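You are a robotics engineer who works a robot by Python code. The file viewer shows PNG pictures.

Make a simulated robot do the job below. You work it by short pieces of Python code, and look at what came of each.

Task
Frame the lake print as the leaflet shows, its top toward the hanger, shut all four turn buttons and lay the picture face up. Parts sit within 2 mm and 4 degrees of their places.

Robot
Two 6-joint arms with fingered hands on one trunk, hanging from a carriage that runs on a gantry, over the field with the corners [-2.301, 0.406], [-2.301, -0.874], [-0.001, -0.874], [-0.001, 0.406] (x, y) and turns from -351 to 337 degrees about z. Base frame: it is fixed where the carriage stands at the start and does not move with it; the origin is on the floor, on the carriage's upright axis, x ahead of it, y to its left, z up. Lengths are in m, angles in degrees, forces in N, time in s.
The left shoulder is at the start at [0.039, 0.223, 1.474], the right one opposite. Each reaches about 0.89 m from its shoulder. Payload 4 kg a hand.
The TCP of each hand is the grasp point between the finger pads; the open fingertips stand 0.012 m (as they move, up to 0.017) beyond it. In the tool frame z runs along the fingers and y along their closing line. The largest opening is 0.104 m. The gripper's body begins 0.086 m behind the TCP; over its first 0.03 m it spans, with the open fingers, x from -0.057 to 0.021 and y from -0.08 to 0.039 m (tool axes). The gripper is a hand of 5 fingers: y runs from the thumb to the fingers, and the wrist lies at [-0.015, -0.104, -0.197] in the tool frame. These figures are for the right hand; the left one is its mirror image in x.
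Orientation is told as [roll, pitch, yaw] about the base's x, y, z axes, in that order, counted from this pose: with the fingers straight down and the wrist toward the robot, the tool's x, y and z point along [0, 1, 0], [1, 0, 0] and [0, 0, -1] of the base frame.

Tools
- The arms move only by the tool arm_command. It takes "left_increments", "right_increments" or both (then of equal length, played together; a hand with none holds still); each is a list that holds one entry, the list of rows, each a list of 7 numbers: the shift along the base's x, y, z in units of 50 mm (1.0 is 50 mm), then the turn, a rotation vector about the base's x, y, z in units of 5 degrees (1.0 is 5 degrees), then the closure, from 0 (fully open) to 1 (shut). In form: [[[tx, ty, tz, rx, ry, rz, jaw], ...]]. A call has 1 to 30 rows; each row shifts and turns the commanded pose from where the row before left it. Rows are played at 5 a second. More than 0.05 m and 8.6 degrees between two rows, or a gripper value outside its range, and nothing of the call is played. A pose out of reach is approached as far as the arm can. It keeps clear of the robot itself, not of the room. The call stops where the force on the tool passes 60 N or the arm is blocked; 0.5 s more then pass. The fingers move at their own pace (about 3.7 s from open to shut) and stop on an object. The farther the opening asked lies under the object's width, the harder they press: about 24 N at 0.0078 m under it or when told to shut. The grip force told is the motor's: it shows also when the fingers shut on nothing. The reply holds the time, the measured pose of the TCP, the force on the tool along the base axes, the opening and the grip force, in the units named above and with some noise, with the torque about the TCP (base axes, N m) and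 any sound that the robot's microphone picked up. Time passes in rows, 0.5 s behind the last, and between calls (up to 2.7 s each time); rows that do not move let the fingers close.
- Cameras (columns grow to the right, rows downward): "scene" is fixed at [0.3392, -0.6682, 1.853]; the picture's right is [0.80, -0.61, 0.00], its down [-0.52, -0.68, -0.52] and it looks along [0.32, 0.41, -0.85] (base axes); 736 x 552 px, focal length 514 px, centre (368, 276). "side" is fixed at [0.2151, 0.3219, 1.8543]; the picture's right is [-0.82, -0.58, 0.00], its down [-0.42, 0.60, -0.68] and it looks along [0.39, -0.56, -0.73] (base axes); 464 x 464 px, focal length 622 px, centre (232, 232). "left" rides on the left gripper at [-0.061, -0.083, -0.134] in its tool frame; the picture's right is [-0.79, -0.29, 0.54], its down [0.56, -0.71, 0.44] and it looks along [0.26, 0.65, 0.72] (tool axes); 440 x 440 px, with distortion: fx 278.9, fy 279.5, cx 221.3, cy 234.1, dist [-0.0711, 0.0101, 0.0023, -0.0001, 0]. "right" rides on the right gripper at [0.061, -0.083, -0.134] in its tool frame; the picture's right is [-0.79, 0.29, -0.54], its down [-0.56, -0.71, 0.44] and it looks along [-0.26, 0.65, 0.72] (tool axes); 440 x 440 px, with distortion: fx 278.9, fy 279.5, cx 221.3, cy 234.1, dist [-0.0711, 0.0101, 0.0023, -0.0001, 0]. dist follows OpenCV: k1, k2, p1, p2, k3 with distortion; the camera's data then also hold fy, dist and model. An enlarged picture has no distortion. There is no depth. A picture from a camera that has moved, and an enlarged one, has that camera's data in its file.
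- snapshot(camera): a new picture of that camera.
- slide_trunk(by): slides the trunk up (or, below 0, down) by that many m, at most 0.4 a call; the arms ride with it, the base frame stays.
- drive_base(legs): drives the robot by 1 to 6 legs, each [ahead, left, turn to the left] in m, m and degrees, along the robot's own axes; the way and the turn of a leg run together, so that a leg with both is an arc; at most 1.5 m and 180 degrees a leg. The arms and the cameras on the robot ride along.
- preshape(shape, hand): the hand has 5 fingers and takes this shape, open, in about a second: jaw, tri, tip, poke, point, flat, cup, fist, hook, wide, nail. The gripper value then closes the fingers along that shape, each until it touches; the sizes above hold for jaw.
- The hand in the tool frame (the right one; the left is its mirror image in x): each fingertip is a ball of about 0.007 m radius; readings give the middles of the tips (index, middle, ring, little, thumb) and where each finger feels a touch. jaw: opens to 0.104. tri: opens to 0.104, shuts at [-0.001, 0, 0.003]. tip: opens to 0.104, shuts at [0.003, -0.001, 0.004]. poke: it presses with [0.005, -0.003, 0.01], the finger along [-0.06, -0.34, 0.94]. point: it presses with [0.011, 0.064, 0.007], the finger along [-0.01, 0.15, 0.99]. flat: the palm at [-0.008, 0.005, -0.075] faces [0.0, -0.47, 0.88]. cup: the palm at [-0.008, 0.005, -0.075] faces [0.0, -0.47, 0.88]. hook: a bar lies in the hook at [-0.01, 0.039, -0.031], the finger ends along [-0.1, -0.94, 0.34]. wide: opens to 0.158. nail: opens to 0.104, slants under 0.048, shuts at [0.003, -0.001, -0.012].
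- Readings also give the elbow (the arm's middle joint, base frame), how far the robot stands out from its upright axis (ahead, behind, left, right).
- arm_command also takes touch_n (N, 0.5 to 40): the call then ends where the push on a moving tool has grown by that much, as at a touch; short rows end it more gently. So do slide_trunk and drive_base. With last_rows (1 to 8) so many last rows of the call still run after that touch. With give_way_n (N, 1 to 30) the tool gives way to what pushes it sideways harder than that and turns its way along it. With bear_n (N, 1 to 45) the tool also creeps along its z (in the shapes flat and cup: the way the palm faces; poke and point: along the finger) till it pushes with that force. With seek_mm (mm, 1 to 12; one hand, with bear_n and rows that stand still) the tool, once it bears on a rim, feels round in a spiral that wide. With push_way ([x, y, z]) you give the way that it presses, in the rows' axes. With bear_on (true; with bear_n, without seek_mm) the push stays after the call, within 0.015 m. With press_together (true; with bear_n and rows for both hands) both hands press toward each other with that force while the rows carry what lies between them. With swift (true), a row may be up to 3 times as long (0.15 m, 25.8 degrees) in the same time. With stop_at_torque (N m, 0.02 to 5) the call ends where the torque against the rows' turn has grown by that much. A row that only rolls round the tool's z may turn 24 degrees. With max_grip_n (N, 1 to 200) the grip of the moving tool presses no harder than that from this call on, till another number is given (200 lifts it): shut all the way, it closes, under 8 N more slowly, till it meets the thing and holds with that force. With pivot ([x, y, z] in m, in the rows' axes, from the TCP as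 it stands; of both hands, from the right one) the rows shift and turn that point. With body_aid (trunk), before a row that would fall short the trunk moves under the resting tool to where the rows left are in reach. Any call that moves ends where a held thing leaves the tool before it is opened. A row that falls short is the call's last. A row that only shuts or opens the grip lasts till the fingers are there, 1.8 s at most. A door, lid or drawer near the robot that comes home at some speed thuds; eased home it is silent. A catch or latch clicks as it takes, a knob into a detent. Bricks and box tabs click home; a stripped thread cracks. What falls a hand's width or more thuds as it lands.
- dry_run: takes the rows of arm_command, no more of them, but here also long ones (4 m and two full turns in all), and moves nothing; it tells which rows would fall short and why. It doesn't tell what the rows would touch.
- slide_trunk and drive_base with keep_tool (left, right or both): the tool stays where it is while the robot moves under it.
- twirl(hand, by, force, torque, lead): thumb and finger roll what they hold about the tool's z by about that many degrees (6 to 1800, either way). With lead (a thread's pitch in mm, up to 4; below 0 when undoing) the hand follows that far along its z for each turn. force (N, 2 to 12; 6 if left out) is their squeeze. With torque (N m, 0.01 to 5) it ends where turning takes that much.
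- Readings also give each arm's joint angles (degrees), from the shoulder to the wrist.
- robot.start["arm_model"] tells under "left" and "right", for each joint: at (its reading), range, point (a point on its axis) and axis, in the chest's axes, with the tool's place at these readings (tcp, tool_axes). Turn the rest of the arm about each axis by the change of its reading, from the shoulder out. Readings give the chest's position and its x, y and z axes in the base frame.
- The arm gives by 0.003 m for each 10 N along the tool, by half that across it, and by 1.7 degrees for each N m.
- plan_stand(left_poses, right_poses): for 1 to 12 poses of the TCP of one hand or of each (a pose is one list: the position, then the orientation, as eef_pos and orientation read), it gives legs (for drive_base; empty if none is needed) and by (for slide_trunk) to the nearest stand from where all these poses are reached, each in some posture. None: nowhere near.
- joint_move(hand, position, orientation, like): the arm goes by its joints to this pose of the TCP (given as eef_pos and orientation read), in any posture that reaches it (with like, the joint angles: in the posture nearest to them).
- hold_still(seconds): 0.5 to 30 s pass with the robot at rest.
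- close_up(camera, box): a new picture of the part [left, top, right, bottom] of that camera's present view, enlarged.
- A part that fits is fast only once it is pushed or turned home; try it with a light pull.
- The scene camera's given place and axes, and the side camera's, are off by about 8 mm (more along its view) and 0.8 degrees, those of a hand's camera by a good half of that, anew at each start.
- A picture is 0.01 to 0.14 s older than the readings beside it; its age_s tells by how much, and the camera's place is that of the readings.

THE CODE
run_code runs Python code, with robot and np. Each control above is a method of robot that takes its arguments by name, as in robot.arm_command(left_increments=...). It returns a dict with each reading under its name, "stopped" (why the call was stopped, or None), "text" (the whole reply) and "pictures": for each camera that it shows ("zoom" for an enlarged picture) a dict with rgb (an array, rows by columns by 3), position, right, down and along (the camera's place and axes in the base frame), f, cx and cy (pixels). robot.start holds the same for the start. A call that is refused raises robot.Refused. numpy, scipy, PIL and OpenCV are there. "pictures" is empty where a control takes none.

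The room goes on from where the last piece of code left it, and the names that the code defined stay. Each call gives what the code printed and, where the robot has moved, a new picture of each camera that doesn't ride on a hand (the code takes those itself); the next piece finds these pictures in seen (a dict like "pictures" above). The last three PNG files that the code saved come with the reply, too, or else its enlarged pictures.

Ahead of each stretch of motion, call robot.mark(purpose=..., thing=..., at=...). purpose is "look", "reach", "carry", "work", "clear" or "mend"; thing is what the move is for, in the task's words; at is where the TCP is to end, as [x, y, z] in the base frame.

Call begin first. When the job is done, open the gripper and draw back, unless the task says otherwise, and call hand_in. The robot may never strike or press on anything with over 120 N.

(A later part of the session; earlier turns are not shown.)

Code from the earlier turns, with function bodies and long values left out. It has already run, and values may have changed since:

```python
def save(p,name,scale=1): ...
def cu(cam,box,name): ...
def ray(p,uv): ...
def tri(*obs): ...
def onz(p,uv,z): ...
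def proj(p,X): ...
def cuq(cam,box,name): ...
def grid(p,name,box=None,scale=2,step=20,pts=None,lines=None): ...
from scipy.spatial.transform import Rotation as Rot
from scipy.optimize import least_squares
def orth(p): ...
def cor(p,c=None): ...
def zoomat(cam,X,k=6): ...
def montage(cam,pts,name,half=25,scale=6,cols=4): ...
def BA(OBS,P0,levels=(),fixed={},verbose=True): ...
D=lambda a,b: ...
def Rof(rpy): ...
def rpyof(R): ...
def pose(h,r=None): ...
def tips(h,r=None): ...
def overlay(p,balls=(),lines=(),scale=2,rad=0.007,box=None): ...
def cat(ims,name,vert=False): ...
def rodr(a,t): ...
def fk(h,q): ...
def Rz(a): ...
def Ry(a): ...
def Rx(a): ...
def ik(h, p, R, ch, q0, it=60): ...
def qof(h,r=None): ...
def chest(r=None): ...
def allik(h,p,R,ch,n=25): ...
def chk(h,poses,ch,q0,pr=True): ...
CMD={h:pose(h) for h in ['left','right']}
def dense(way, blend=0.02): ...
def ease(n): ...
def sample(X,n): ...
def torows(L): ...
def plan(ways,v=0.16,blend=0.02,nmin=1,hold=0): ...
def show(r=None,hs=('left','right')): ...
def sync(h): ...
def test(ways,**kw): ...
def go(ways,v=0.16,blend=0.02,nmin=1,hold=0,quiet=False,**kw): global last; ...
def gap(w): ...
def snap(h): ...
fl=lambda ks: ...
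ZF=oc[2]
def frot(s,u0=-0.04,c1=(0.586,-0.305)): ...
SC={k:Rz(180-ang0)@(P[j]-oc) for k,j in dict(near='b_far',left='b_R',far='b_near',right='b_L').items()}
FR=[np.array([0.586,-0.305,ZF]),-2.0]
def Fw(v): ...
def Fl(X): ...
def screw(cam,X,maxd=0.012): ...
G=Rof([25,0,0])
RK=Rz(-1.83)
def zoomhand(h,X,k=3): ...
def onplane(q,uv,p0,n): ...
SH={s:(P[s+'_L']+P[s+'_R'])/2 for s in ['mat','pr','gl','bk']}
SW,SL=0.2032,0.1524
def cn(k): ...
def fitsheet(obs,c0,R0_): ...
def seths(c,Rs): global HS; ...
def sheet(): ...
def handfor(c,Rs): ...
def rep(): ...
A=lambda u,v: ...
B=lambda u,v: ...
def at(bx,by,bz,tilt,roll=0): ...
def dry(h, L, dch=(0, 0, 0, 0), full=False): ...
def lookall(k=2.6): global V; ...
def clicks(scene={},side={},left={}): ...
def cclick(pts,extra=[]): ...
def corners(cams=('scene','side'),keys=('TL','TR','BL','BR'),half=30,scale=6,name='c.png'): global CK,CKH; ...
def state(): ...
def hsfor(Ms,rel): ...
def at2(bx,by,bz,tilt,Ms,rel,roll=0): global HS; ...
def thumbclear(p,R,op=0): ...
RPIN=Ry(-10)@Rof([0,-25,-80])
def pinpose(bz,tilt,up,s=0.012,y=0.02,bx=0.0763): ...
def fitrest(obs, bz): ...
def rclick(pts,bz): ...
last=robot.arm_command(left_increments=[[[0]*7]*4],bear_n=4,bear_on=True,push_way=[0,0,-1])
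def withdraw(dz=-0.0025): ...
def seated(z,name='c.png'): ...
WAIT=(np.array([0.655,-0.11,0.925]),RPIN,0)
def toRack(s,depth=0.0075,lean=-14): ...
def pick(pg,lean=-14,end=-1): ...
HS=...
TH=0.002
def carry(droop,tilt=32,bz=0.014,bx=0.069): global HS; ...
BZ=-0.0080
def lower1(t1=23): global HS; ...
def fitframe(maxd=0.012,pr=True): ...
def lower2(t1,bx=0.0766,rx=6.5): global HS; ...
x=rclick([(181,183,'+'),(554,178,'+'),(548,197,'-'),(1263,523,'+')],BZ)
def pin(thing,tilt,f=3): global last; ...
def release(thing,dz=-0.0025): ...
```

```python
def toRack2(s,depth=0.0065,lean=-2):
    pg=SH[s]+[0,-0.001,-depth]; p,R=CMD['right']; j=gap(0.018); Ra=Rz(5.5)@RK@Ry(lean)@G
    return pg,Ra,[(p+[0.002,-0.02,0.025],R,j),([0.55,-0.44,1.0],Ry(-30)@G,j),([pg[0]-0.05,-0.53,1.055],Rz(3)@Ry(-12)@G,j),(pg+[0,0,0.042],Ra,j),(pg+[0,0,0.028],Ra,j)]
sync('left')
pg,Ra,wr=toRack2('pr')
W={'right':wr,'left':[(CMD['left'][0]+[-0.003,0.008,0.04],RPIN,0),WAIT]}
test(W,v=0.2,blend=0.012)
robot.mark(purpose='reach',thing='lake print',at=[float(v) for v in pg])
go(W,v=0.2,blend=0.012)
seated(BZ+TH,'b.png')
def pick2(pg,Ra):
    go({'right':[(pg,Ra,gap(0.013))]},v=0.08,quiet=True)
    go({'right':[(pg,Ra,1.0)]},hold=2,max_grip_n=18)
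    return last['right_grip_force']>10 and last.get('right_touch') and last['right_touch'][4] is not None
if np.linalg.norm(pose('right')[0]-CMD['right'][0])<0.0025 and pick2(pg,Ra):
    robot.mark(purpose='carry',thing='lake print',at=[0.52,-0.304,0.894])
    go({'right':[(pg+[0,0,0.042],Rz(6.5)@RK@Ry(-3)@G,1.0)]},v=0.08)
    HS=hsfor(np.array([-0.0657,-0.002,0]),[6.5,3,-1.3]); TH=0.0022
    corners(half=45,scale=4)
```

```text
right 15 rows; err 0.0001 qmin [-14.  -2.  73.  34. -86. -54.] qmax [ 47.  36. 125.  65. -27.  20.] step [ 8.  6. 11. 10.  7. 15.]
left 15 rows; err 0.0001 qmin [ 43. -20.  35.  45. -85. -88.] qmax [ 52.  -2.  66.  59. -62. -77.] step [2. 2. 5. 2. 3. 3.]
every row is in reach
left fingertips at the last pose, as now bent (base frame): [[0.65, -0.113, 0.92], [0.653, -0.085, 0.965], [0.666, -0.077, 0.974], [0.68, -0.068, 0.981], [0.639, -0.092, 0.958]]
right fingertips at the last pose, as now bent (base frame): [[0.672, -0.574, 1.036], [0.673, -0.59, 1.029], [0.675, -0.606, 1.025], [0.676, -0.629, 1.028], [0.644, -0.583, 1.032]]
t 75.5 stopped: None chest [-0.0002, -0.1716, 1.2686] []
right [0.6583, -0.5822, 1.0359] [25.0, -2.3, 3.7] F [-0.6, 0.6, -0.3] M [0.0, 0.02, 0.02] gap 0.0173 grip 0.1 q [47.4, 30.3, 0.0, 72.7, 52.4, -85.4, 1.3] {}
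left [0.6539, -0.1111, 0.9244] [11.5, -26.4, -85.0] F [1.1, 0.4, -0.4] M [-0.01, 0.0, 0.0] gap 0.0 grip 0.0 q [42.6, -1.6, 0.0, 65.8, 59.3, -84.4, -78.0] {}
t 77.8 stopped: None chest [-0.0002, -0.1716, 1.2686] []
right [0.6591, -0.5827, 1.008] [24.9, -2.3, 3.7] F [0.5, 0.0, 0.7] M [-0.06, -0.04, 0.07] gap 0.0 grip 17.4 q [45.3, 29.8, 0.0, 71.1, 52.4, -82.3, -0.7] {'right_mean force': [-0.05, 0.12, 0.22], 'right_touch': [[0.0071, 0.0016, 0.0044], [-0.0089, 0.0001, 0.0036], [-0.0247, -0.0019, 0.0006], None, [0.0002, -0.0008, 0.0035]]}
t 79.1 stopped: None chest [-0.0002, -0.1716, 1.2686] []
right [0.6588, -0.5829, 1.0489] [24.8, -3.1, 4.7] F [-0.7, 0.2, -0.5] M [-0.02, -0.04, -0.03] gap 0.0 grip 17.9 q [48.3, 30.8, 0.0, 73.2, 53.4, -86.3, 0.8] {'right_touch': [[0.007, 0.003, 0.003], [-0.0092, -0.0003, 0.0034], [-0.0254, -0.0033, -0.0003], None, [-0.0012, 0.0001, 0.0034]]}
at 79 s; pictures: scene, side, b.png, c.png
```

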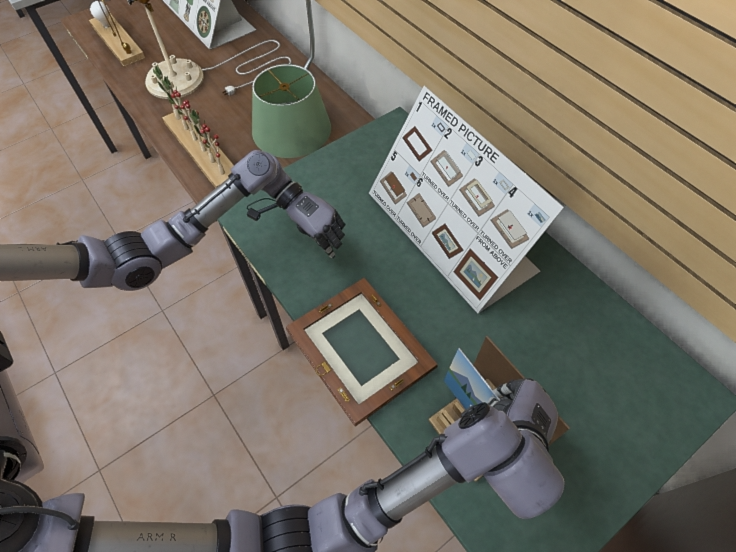

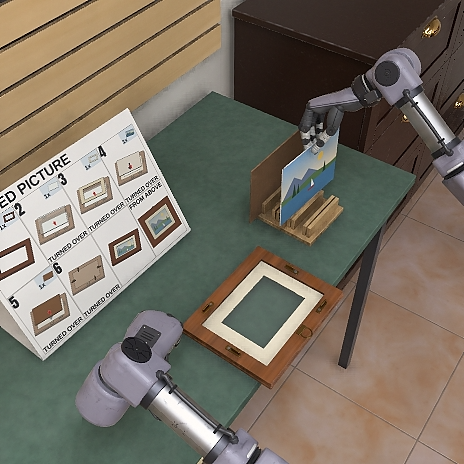

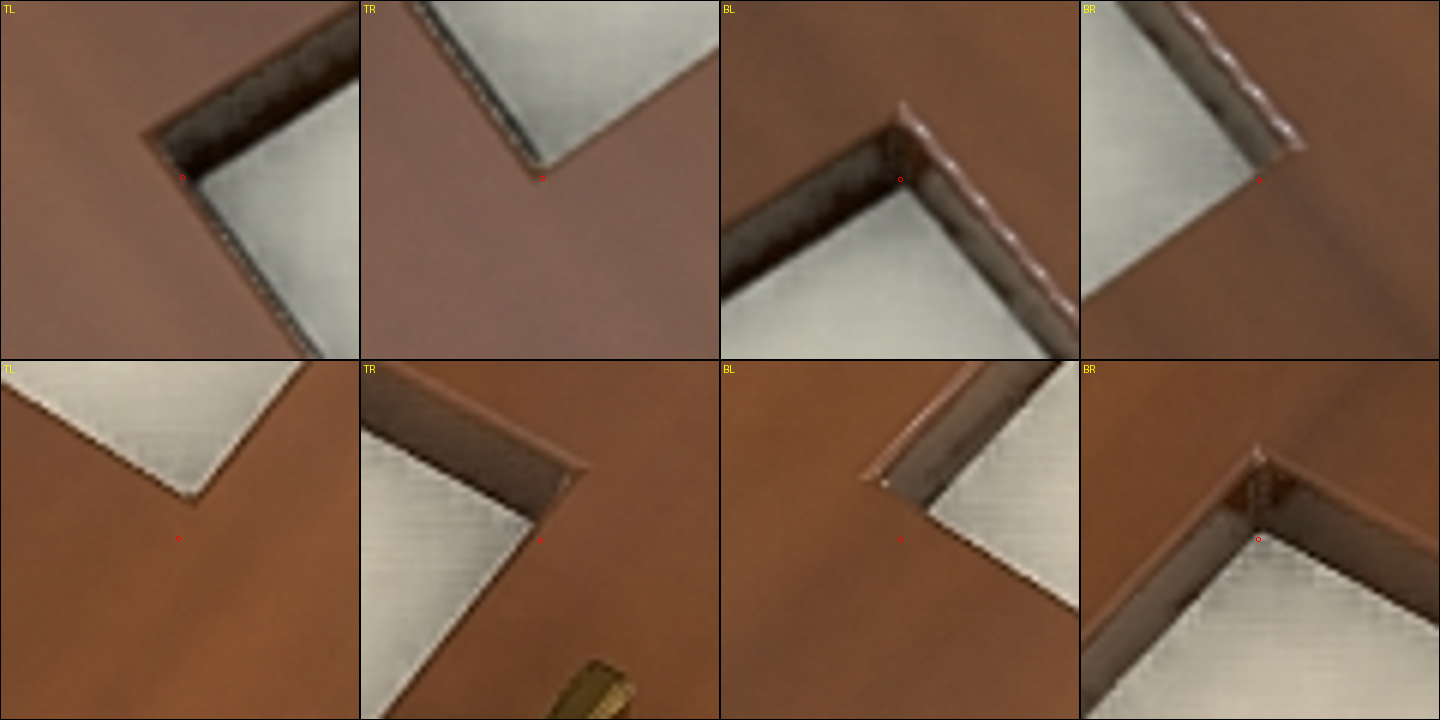

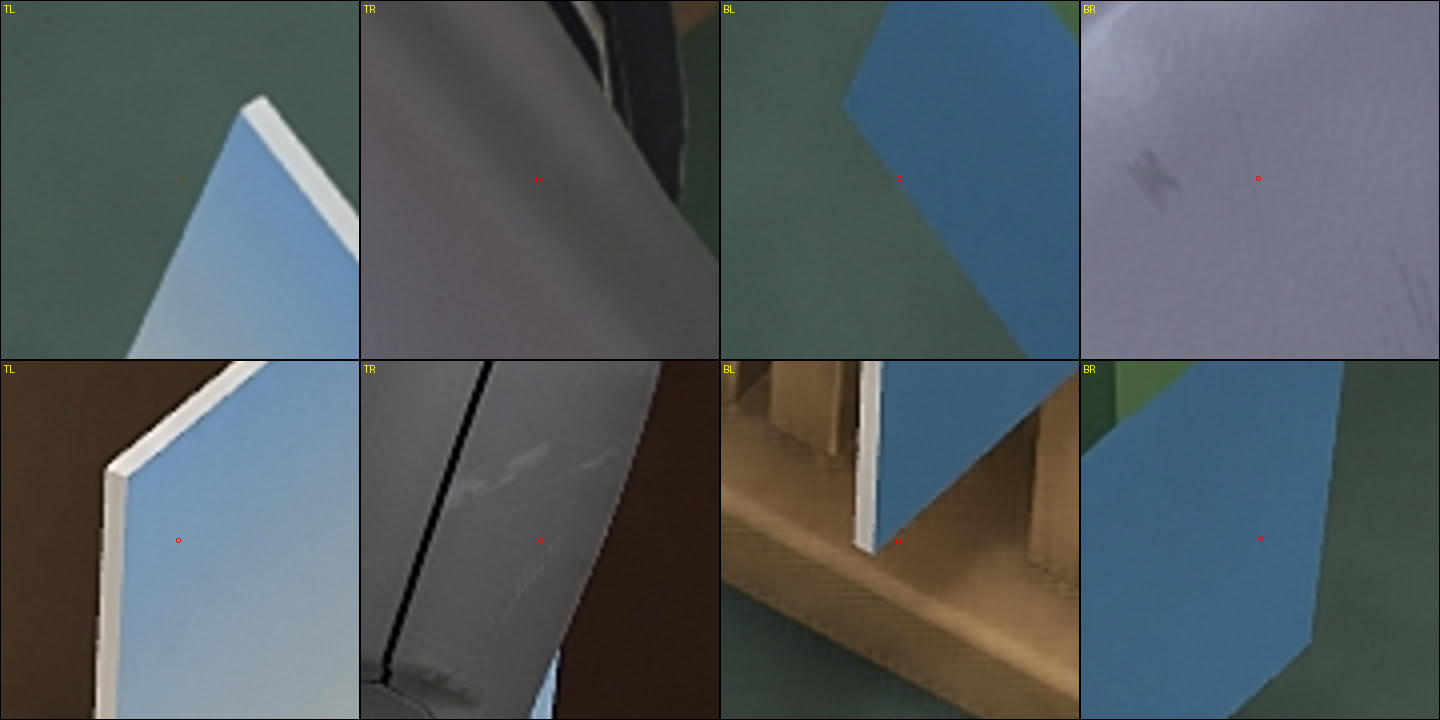

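```python
TH=0.0023
cclick([(263,94,'+'),(240,109,'-'),(843,106,'-'),(105,468,'+'),(128,478,'-'),(854,544,'+'),(875,555,'-'),(1312,642,'-')])
if carry(8,bz=0.017): corners(half=60,scale=3)
```

```text
res mm [ 0.1  0.  -0.1  0.1 -0.1  0.1 -0.  -0.1 -0.  -0.  -0.1 -0.  -0.1  0.   0.  -0.1]
TL [ 0.668  -0.4805  1.0579] in frame (underside) mm [  84.1 -175.4  192.3]
TR [ 0.6527 -0.6831  1.0545] in frame (underside) mm [  72.4 -378.3  188.8]
BL [ 0.6618 -0.4775  0.9057] in frame (underside) mm [  77.9 -172.5   40. ]
BR [ 0.6466 -0.6801  0.9023] in frame (underside) mm [  66.2 -375.3   36.6]
roll,tilt,yaw [ 0.97 92.39 -3.31] TCP in sheet [-0.0694 -0.0007 -0.0019]
rel to nominal [9.  5.3 0.9]
every row is in reach [30. 29. 26. 22. 17. 12.  7.  2. -0. -2. -4. -5. -6. -6. -6. -4. -1.  1.  3.]
t 83.3 stopped: None chest [-0.0002, -0.1718, 1.2686] []
right [0.5317, -0.3042, 0.9593] [1.4, -68.6, 24.0] F [-0.6, -0.2, -0.3] M [0.01, 0.06, -0.01] gap 0.0 grip 18.2 q [-9.0, 3.3, 0.0, 117.4, 89.6, -22.7, -78.7] {'right_touch': [[0.0069, 0.0029, 0.0045], [-0.009, -0.0001, 0.0015], [-0.0244, -0.0031, -0.0011], None, [0.0003, 0.0003, 0.0027]]}
at 83 s; pictures: scene, side, c.png
```

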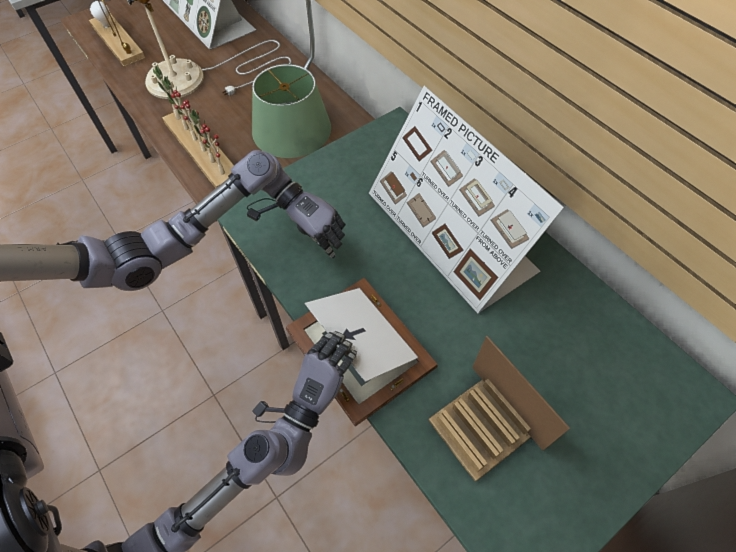

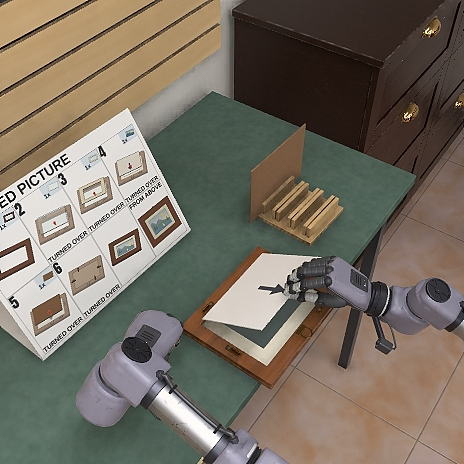

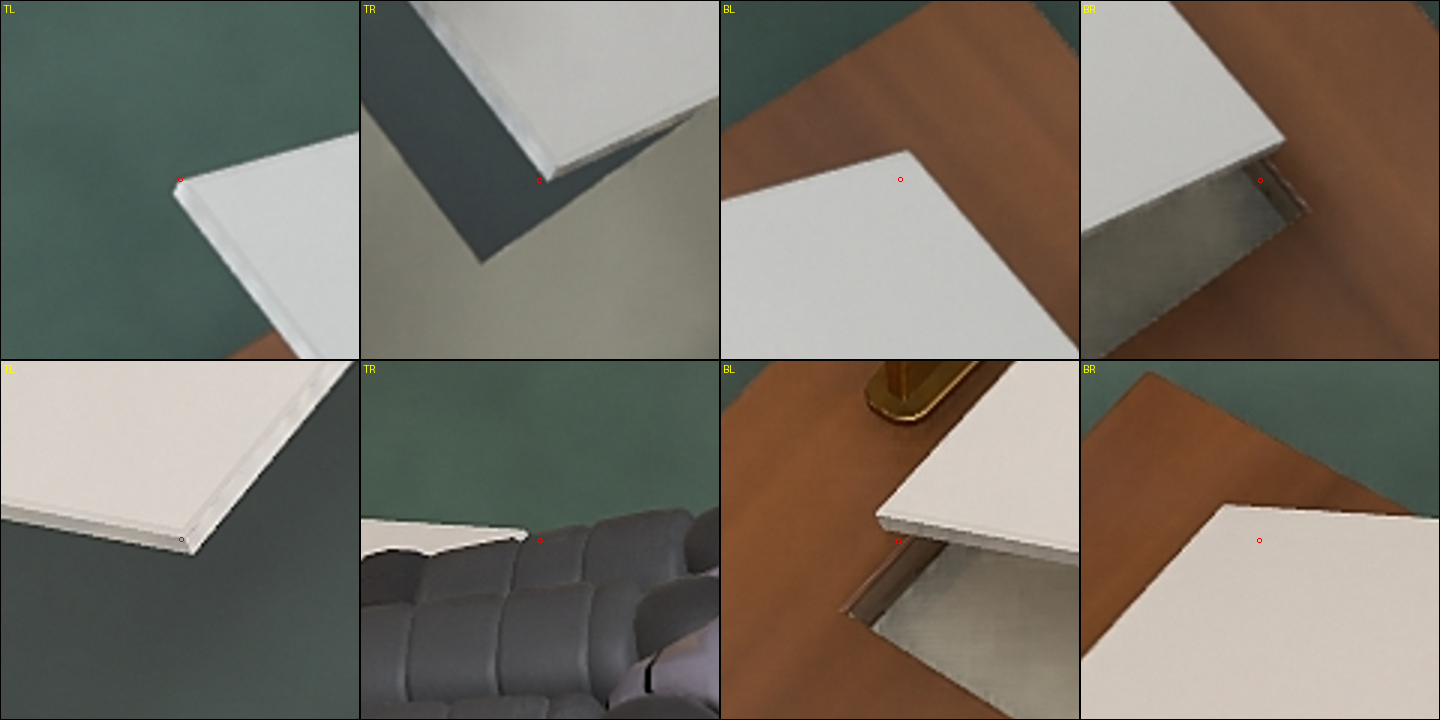

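```python
cclick([(181,179,'+'),(172,192,'-'),(555,168,'+'),(549,182,'-'),(908,149,'+'),(1286,140,'+'),(184,540,'+'),(191,555,'-'),(875,515,'+'),(883,530,'-'),(1223,504,'+')])
go({'right':[(*at(0.072,0,0.0035,30),1.0)]},v=0.06)
corners()
```

```text
res mm [-0.1  0.   0.1  0.2  0.1  0.  -0.2 -0.   0.2 -0.1  0.1 -0.3 -0.2 -0.2  0.1  0.  -0.   0.   0.1  0.2  0.2  0.1]
TL [ 0.5272 -0.201   0.9637] in frame (underside) mm [-60.9 101.5  96.9]
TR [ 0.5257 -0.4042  0.9641] in frame (underside) mm [ -58.8 -101.7   97.3]
BL [ 0.6587 -0.2021  0.8867] in frame (underside) mm [ 70.7 102.7  20. ]
BR [ 0.6573 -0.4053  0.8871] in frame (underside) mm [  72.7 -100.5   20.4]
roll,tilt,yaw [-0.11 30.33  0.57] TCP in sheet [-0.07   -0.0007 -0.0023]
rel to nominal [ 8.6 10.4  1.3]
t 84.2 stopped: None chest [-0.0003, -0.1716, 1.2686] []
right [0.5302, -0.3041, 0.942] [1.4, -68.5, 23.6] F [0.2, 1.0, -1.2] M [-0.01, 0.0, 0.03] gap 0.0 grip 18.1 q [-9.1, 4.6, 0.0, 114.3, 98.4, -22.0, -87.1] {'right_touch': [[0.0075, 0.003, 0.0041], [-0.0093, 0.0, 0.0015], [-0.0254, -0.0032, -0.0004], None, [-0.0002, 0.0001, 0.0033]]}
at 84 s; pictures: scene, side, c.png
```

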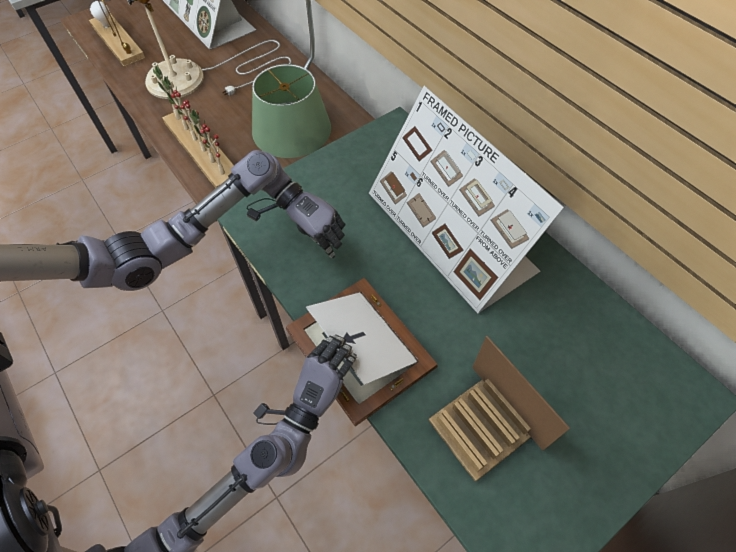

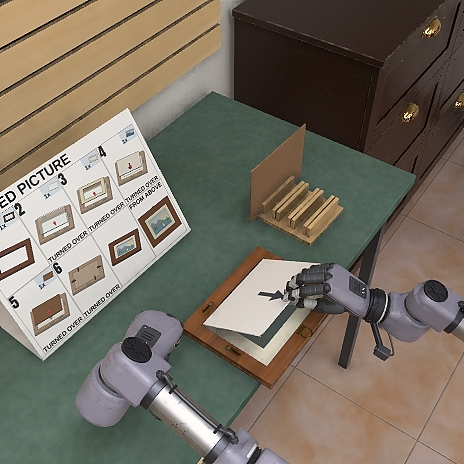

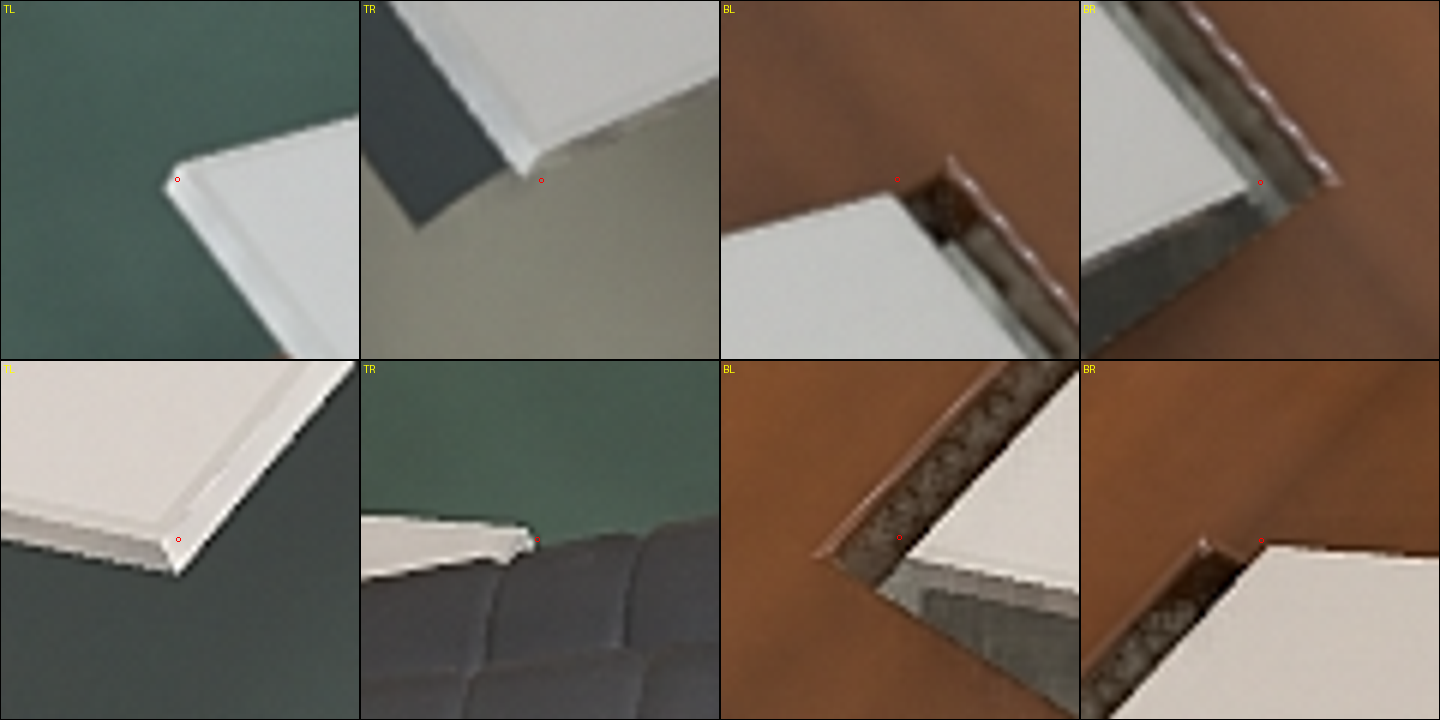

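```python
cclick([(179,163,'+'),(161,188,'-'),(539,153,'+'),(527,180,'-'),(890,191,'+'),(1250,189,'+'),(163,543,'+'),(177,577,'-'),(905,557,'+'),(1268,545,'+')])
BZ=-0.0058
def lower1(t1=23,rx=8):
    global HS
    Ms,rel=state(); c,Rs=sheet(); t0=Rot.from_matrix(Rz(-FR[1])@Rs).as_euler('yxz',degrees=True)[0]
    r2_=np.array([rx,-3,rel[2]-0.4])
    W={'right':[(*at2(0.0725,0,0.0012,t0,Ms,rel),1.0),(*at2(0.073,0,BZ,t0-0.5,Ms,rel),1.0)]+[(*at2(0.073+0.001*f,0,BZ,t0-0.5+(t1-t0+0.5)*f,Ms,rel+(r2_-rel)*f),1.0) for f in (0.2,0.4,0.6,0.8,1)]}
    go(W,v=0.04,blend=0.0006); HS=hsfor(Ms,r2_)
lower1(22); fitframe(); corners()
```

```text
res mm [-0.1 -0.   0.2  0.1  0.   0.  -0.3 -0.   0.   0.1  0.  -0.2 -0.1 -0.1  0.1 -0.1 -0.   0.   0.   0.1]
TL [ 0.528  -0.2002  0.9458] in frame (underside) mm [-60.  102.3  79. ]
TR [ 0.5244 -0.4034  0.9471] in frame (underside) mm [ -60.2 -100.9   80.4]
BL [ 0.659  -0.2031  0.8679] in frame (underside) mm [ 71.  101.7   1.2]
BR [ 0.6554 -0.4062  0.8692] in frame (underside) mm [  70.8 -101.5    2.5]
roll,tilt,yaw [-0.37 30.73 -0.03] TCP in sheet [-0.0699 -0.0014 -0.0022]
rel to nominal [ 8.3 11.1  1.1]
t 86.1 stopped: None chest [-0.0002, -0.1714, 1.2686] []
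right [0.5244, -0.304, 0.915] [7.2, -64.0, 17.3] F [0.2, -1.0, 0.5] M [-0.04, -0.06, 0.02] gap 0.0 grip 17.9 q [-10.8, 2.2, 0.0, 114.0, 89.1, -21.9, -78.9] {'right_touch': [[0.0056, 0.0019, 0.0051], [-0.0086, 0.0001, 0.0033], [-0.0266, -0.0023, 0.0008], None, [0.0004, -0.0014, 0.0016]]}
frame [array([ 0.5857, -0.3037,  0.8657]), np.float64(-0.9637077038205706)] [('left', 'side', [-0.1, -0.1]), ('far', 'scene', [0.2, 0.2]), ('right', 'scene', [-0.1, -0.0])]
at 86 s; pictures: scene, side, c.png
```

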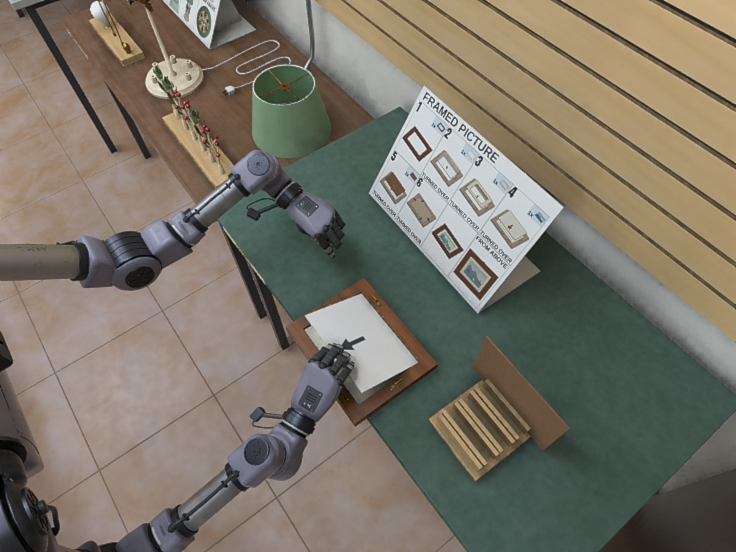

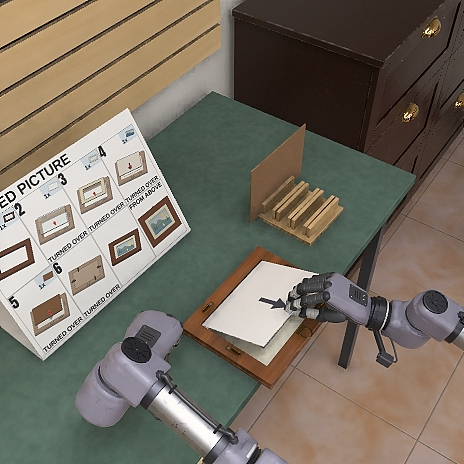

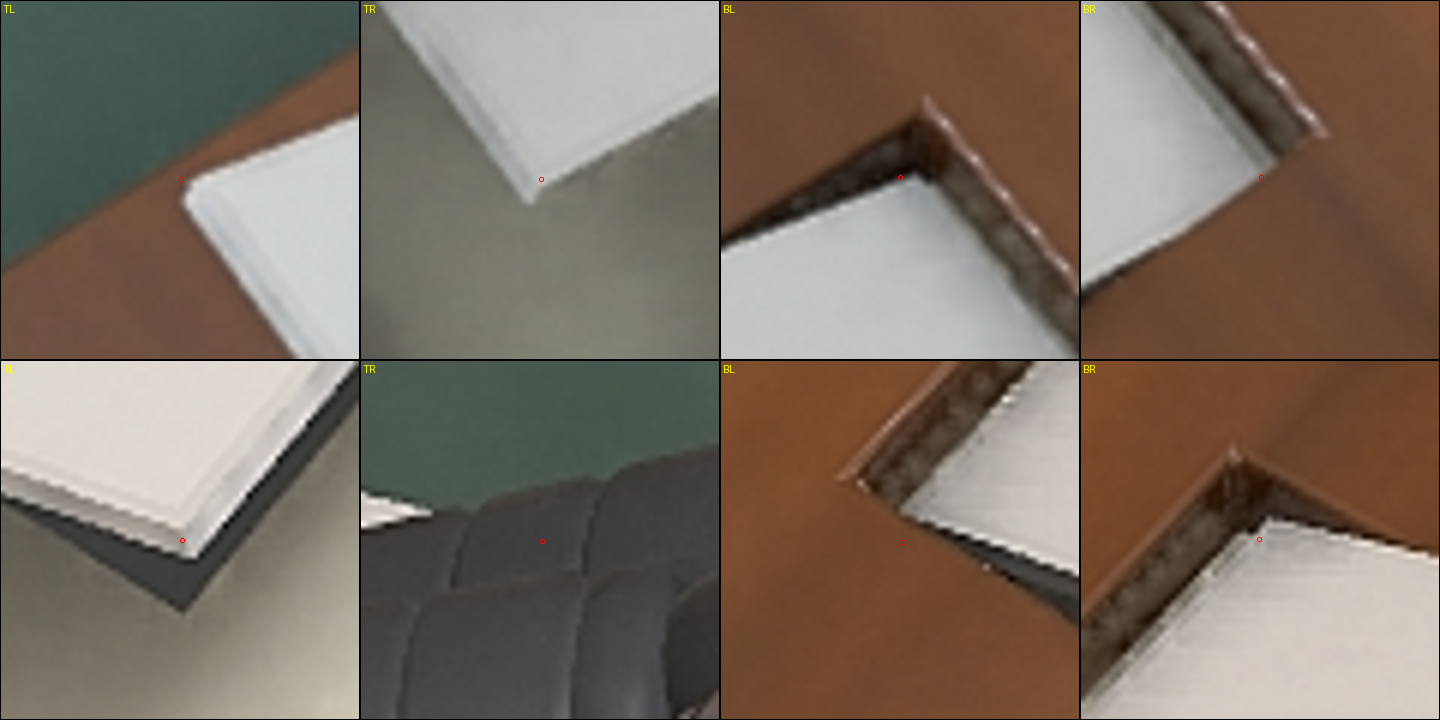

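```python
cclick([(192,179,'+'),(179,204,'-'),(539,186,'+'),(529,210,'-'),(917,172,'+'),(183,532,'+'),(196,564,'-'),(898,511,'+'),(1268,518,'+')])
c,Rs=sheet()
if all(Fl(c+Rs@cn(k))[2]<-0.004 for k in ['BL-','BR-']):
    lower2(12.0,rx=7.8); fitframe(); corners()
```

```text
res mm [-0.2  0.   0.1  0.   0.1  0.1 -0.1 -0.   0.  -0.  -0.1 -0.1 -0.1 -0.   0.1  0.1 -0.  -0. ]
TL [ 0.5205 -0.2012  0.9172] in frame (underside) mm [-67.3 101.5  50.4]
TR [ 0.5163 -0.4043  0.9171] in frame (underside) mm [ -68.1 -101.7   50.3]
BL [ 0.6622 -0.2041  0.8611] in frame (underside) mm [ 74.4 101.   -5.7]
BR [ 0.658  -0.4072  0.8611] in frame (underside) mm [  73.6 -102.2   -5.7]
roll,tilt,yaw [ 0.02 21.58 -0.21] TCP in sheet [-0.0699 -0.001  -0.0001]
rel to nominal [ 8.1 -3.4  0.5]
[[-68.4, -1.4, 9.0], [-88.9, -8.4, 4.6], [-120.1, -22.0, 8.4], [-143.1, -33.1, 11.6]]
t 88.3 stopped: None chest [-0.0002, -0.1715, 1.2686] []
right [0.5195, -0.3047, 0.8933] [8.3, -63.2, 16.1] F [-0.4, 0.0, 0.7] M [-0.08, -0.13, 0.02] gap 0.0 grip 17.9 q [-11.3, 3.5, 0.0, 111.1, 97.3, -21.2, -86.2] {'right_touch': [[0.0049, 0.001, 0.0044], [-0.0107, -0.0005, 0.0042], [-0.0265, -0.0001, 0.0021], None, [-0.0002, -0.0028, 0.0011]]}
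left [0.655, -0.2912, 0.8841] [10.9, -26.1, -84.8] F [-0.5, 0.7, -1.5] M [0.0, -0.01, 0.0] gap 0.0 grip 0.0 q [49.8, -19.0, 0.0, 41.4, 47.4, -65.5, -84.5] {}
[65.0801 11.8396 14.9949]
frame [array([ 0.5858, -0.3036,  0.8657]), np.float64(-0.9779884839523169)] [('left', 'scene', [-0.0, -0.1]), ('right', 'scene', [0.0, 0.1])]
at 88 s; pictures: scene, side, c.png
```

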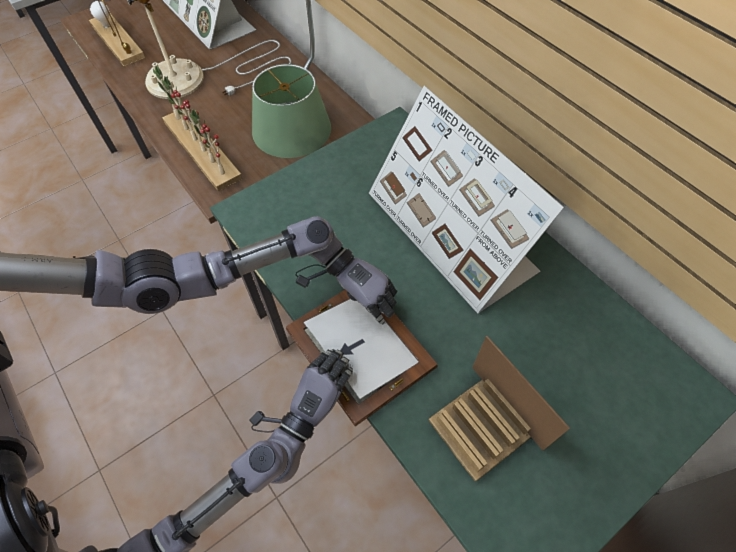

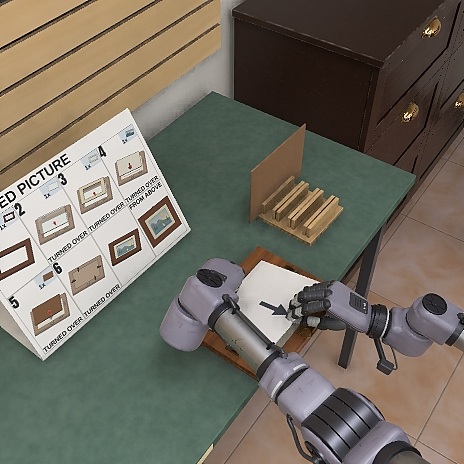

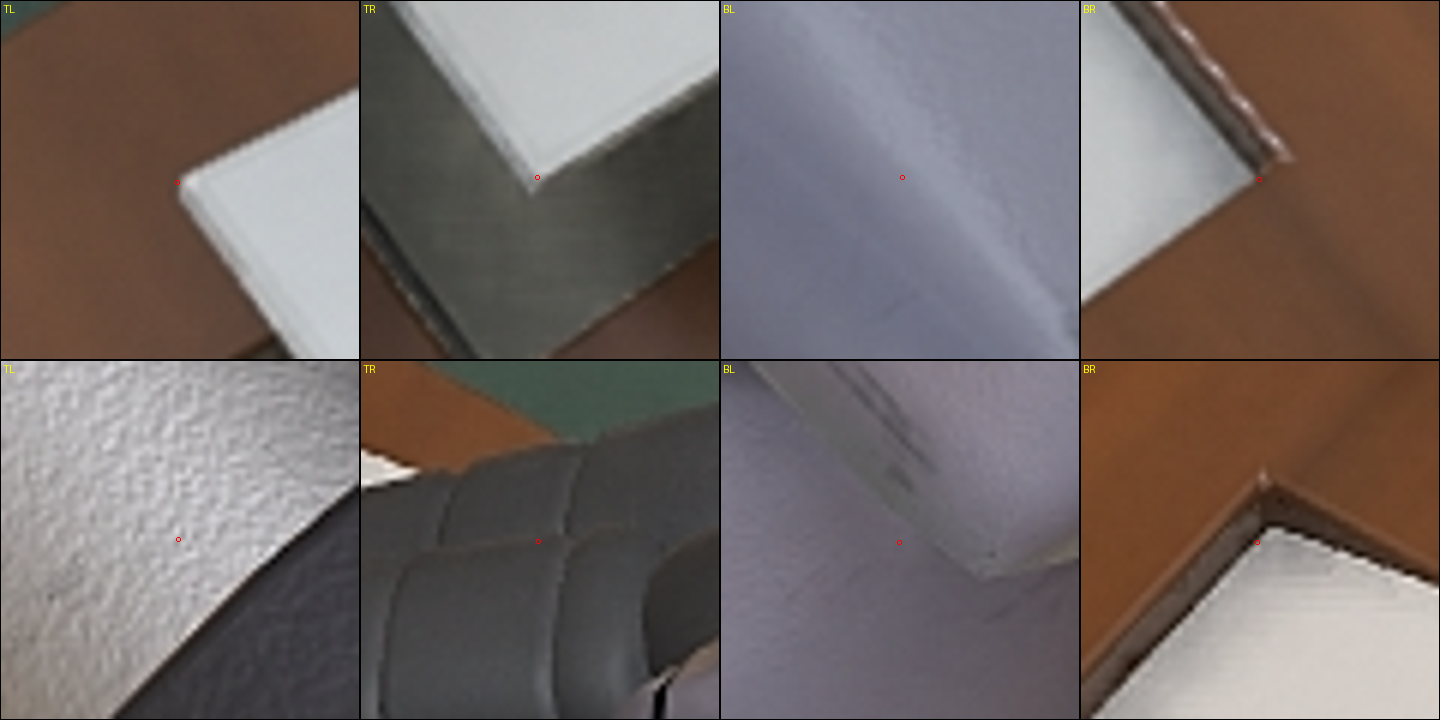

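```python
x=rclick([(182,176,'+'),(176,197,'-'),(537,177,'+'),(532,197,'-'),(1270,524,'+')],-0.0057)
if x[0]-1.8*abs(x[3])>75.45 and abs(x[1])<0.9 and abs(x[3])<0.3:
    if pin('lake print',x[2]): release('lake print')
```

```text
res [-0.1 -0.   0.1 -0.   0.   0.1 -0.  -0.  -0.  -0. ] x [76.15 -0.82 12.11 -0.1 ]
TL [ 0.5151 -0.2014  0.8931] in frame (underside) mm [-72.7 101.   26.3]
TR [ 0.5112 -0.4045  0.8931] in frame (underside) mm [ -73.  -102.2   26.3]
BL [ 0.664  -0.2042  0.8612] in frame (underside) mm [ 76.3 100.8  -5.7]
BR [ 0.6602 -0.4073  0.8612] in frame (underside) mm [  76.  -102.4   -5.7]
roll,tilt,yaw [ 0.   12.11 -0.1 ] TCP in sheet [-0.0695 -0.0005  0.0004]
rel to nominal [  7.8 -13.9   0.2]
OFF left [ 0.0018  0.0014 -0.0019]
t 89.9 stopped: None chest [-0.0, -0.1715, 1.2687] []
left [0.6576, -0.2975, 0.8749] [11.1, -26.8, -84.9] F [-0.9, 0.4, 2.7] M [-0.03, 0.03, -0.03] gap 0.0 grip 0.0 q [52.4, -18.7, 0.0, 34.8, 50.5, -62.3, -88.2] {'left_mean force': [0.26, -0.08, 0.93], 'left_touch': [[-0.0095, 0.0018, 0.0103], None, None, None, None]}
right [0.5198, -0.3047, 0.8934] [8.3, -63.2, 16.1] F [-1.1, 0.4, 1.4] M [-0.1, -0.08, 0.0] gap 0.0 grip 18.0 q [-11.3, 3.5, 0.0, 111.0, 97.3, -21.2, -86.2] {'right_mean force': [-0.71, 0.28, 0.57], 'right_touch': [[0.0057, 0.0011, 0.0051], [-0.0097, 0.0, 0.0041], [-0.0258, -0.0011, 0.0013], None, [0.0002, -0.003, 0.0013]]}
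pin at [65.1607 -0.3696 -0.6754]
t 91.0 stopped: None chest [-0.0, -0.1716, 1.2686] []
right [0.5231, -0.3031, 0.8954] [8.3, -63.2, 16.1] F [0.8, 0.2, -1.0] M [-0.01, 0.04, -0.02] gap 0.0121 grip 0.1 q [-10.9, 3.0, 0.0, 111.2, 95.3, -21.4, -84.6] {'right_touch': [None, None, None, None, [-0.0003, -0.0076, 0.0017]]}
[[-67.1, -1.6, 8.3], [-87.4, -8.5, 4.2], [-118.1, -21.9, 8.9], [-140.5, -32.7, 13.2]]
t 93.2 stopped: None chest [-0.0001, -0.1715, 1.2686] []
right [0.5, -0.3035, 0.894] [11.8, -55.6, 13.1] F [1.0, 0.0, -0.1] M [-0.03, 0.02, 0.0] gap 0.0135 grip 0.2 q [-14.4, -3.1, 0.0, 117.9, 65.4, -26.0, -58.4] {}
t 93.2 stopped: None chest [-0.0001, -0.1715, 1.2686] []
left [0.6569, -0.2964, 0.8715] [11.0, -26.8, -84.8] F [0.1, 0.8, 0.8] M [0.01, 0.02, -0.01] gap 0.0 grip 0.1 q [52.7, -18.6, 0.0, 34.0, 50.9, -62.0, -88.6] {'left_touch': [[-0.0059, -0.0063, 0.008], None, None, None, None]}
frame [array([ 0.5857, -0.3036,  0.8657]), np.float64(-0.9460175048099577)] [('left', 'scene', [0.0, 0.1]), ('right', 'scene', [-0.0, 0.1]), ('right', 'side', [0.0, -0.5])]
at 93 s; pictures: scene, side, a.png, c.png
```

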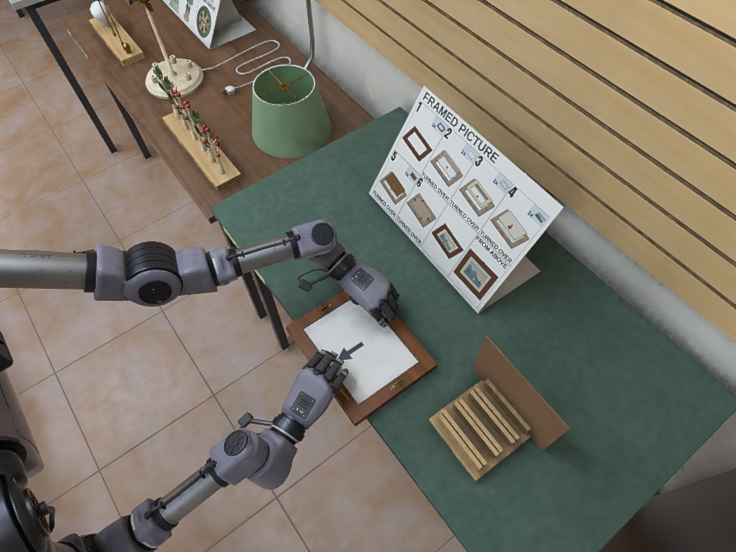

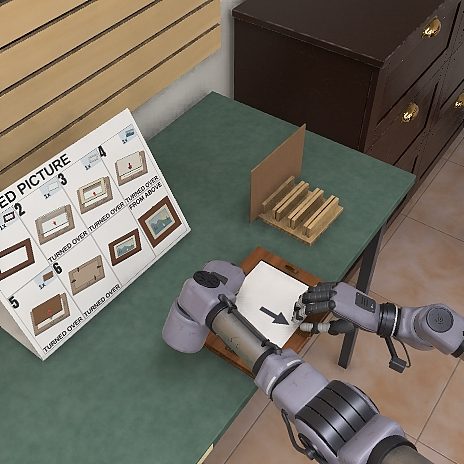

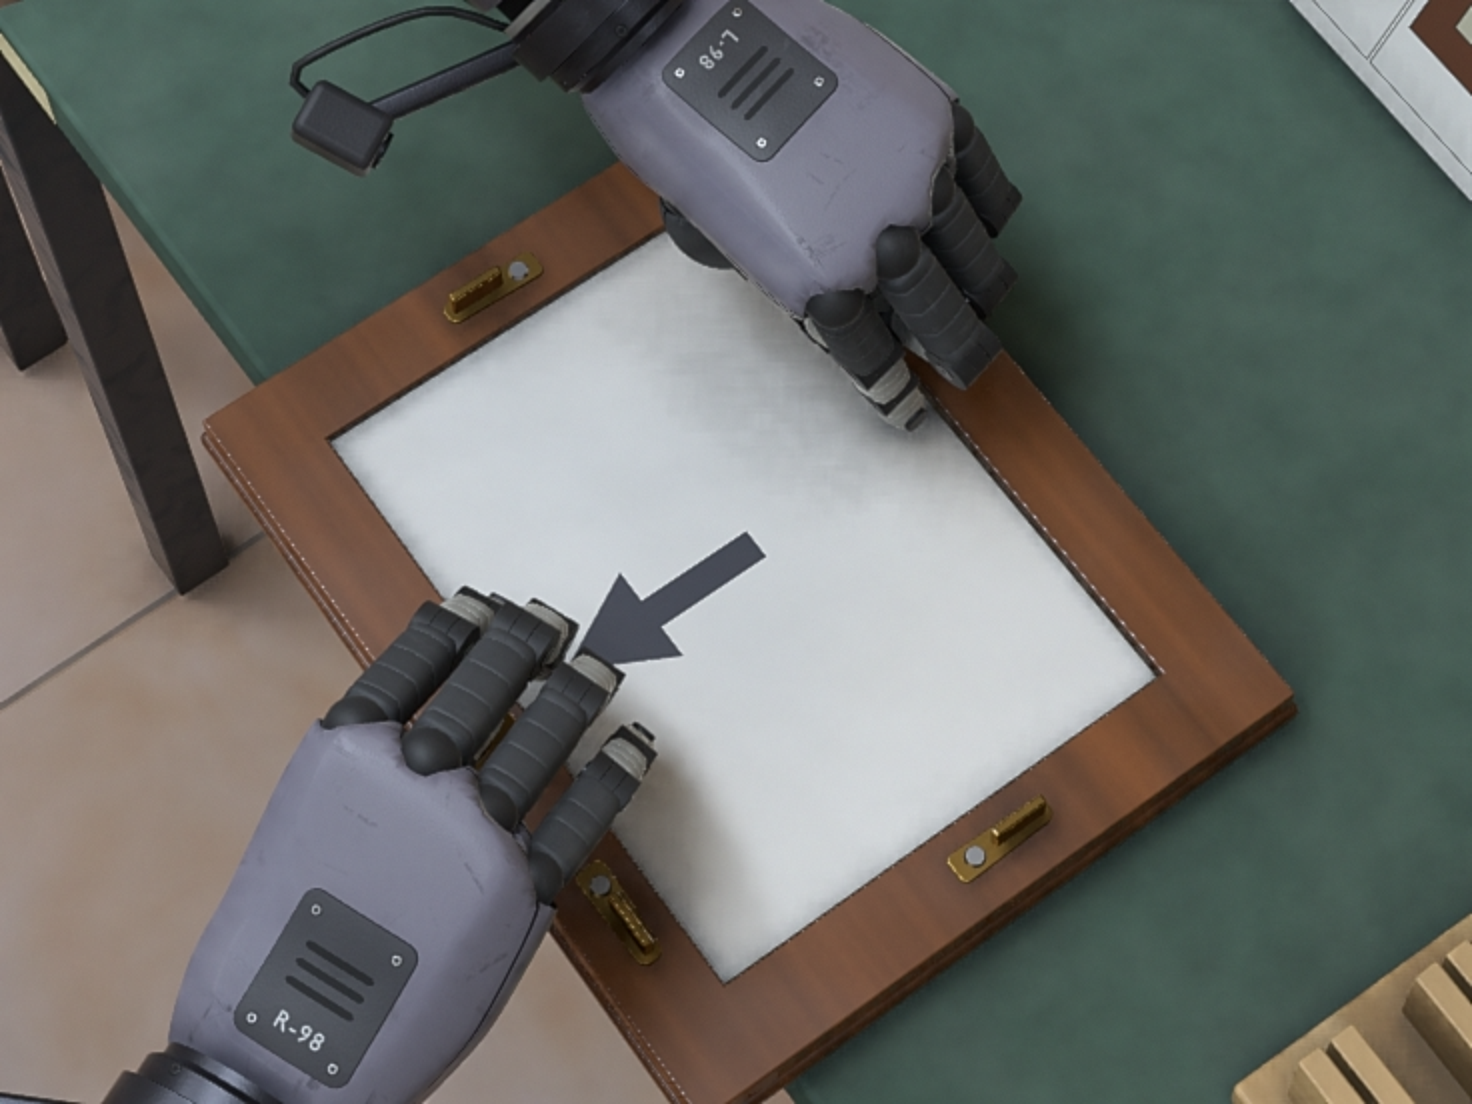

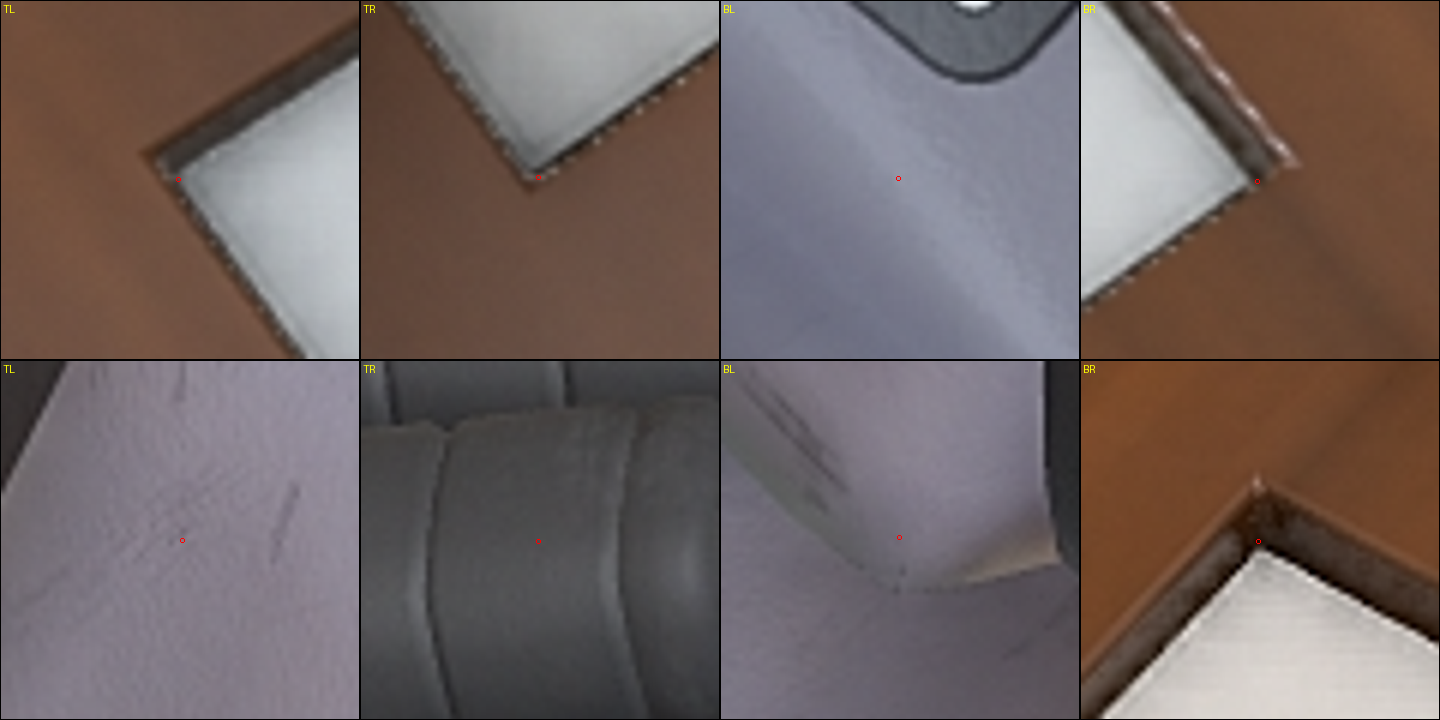

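```python
sync('left')
for lean in [-3,-5,-8]:
    pg,Ra,wr=toRack2('bk',0.007,lean)
    t,Q=dry('right',[w[:2] for w in wr]+[(pg,Ra),(pg+[0,0,0.042],Rz(1)@Ra)]); print(lean,t,Q[-3:])
```

```text
-3 right hand would fall short: row 6 (row 6: the arm is stretched; short by 0.018 m and 0.0 degrees; another posture of the arm reaches the last pose; with body_aid the robot looks for a place from which the rows are in reach) [[ 77.  22.  21.  43. -71. -21.]
 [ 75.  22.  19.  44. -67. -23.]
 [ 79.  22.  18.  42. -71. -22.]]
-5 every row is in reach [[ 70.  23.  33.  45. -73. -17.]
 [ 71.  23.  26.  46. -69. -21.]
 [ 72.  23.  31.  45. -74. -18.]]
-8 every row is in reach [[ 65.  24.  40.  48. -72. -16.]
 [ 64.  24.  37.  49. -69. -19.]
 [ 67.  24.  39.  48. -74. -17.]]
at 93 s; pictures: scene, side
```

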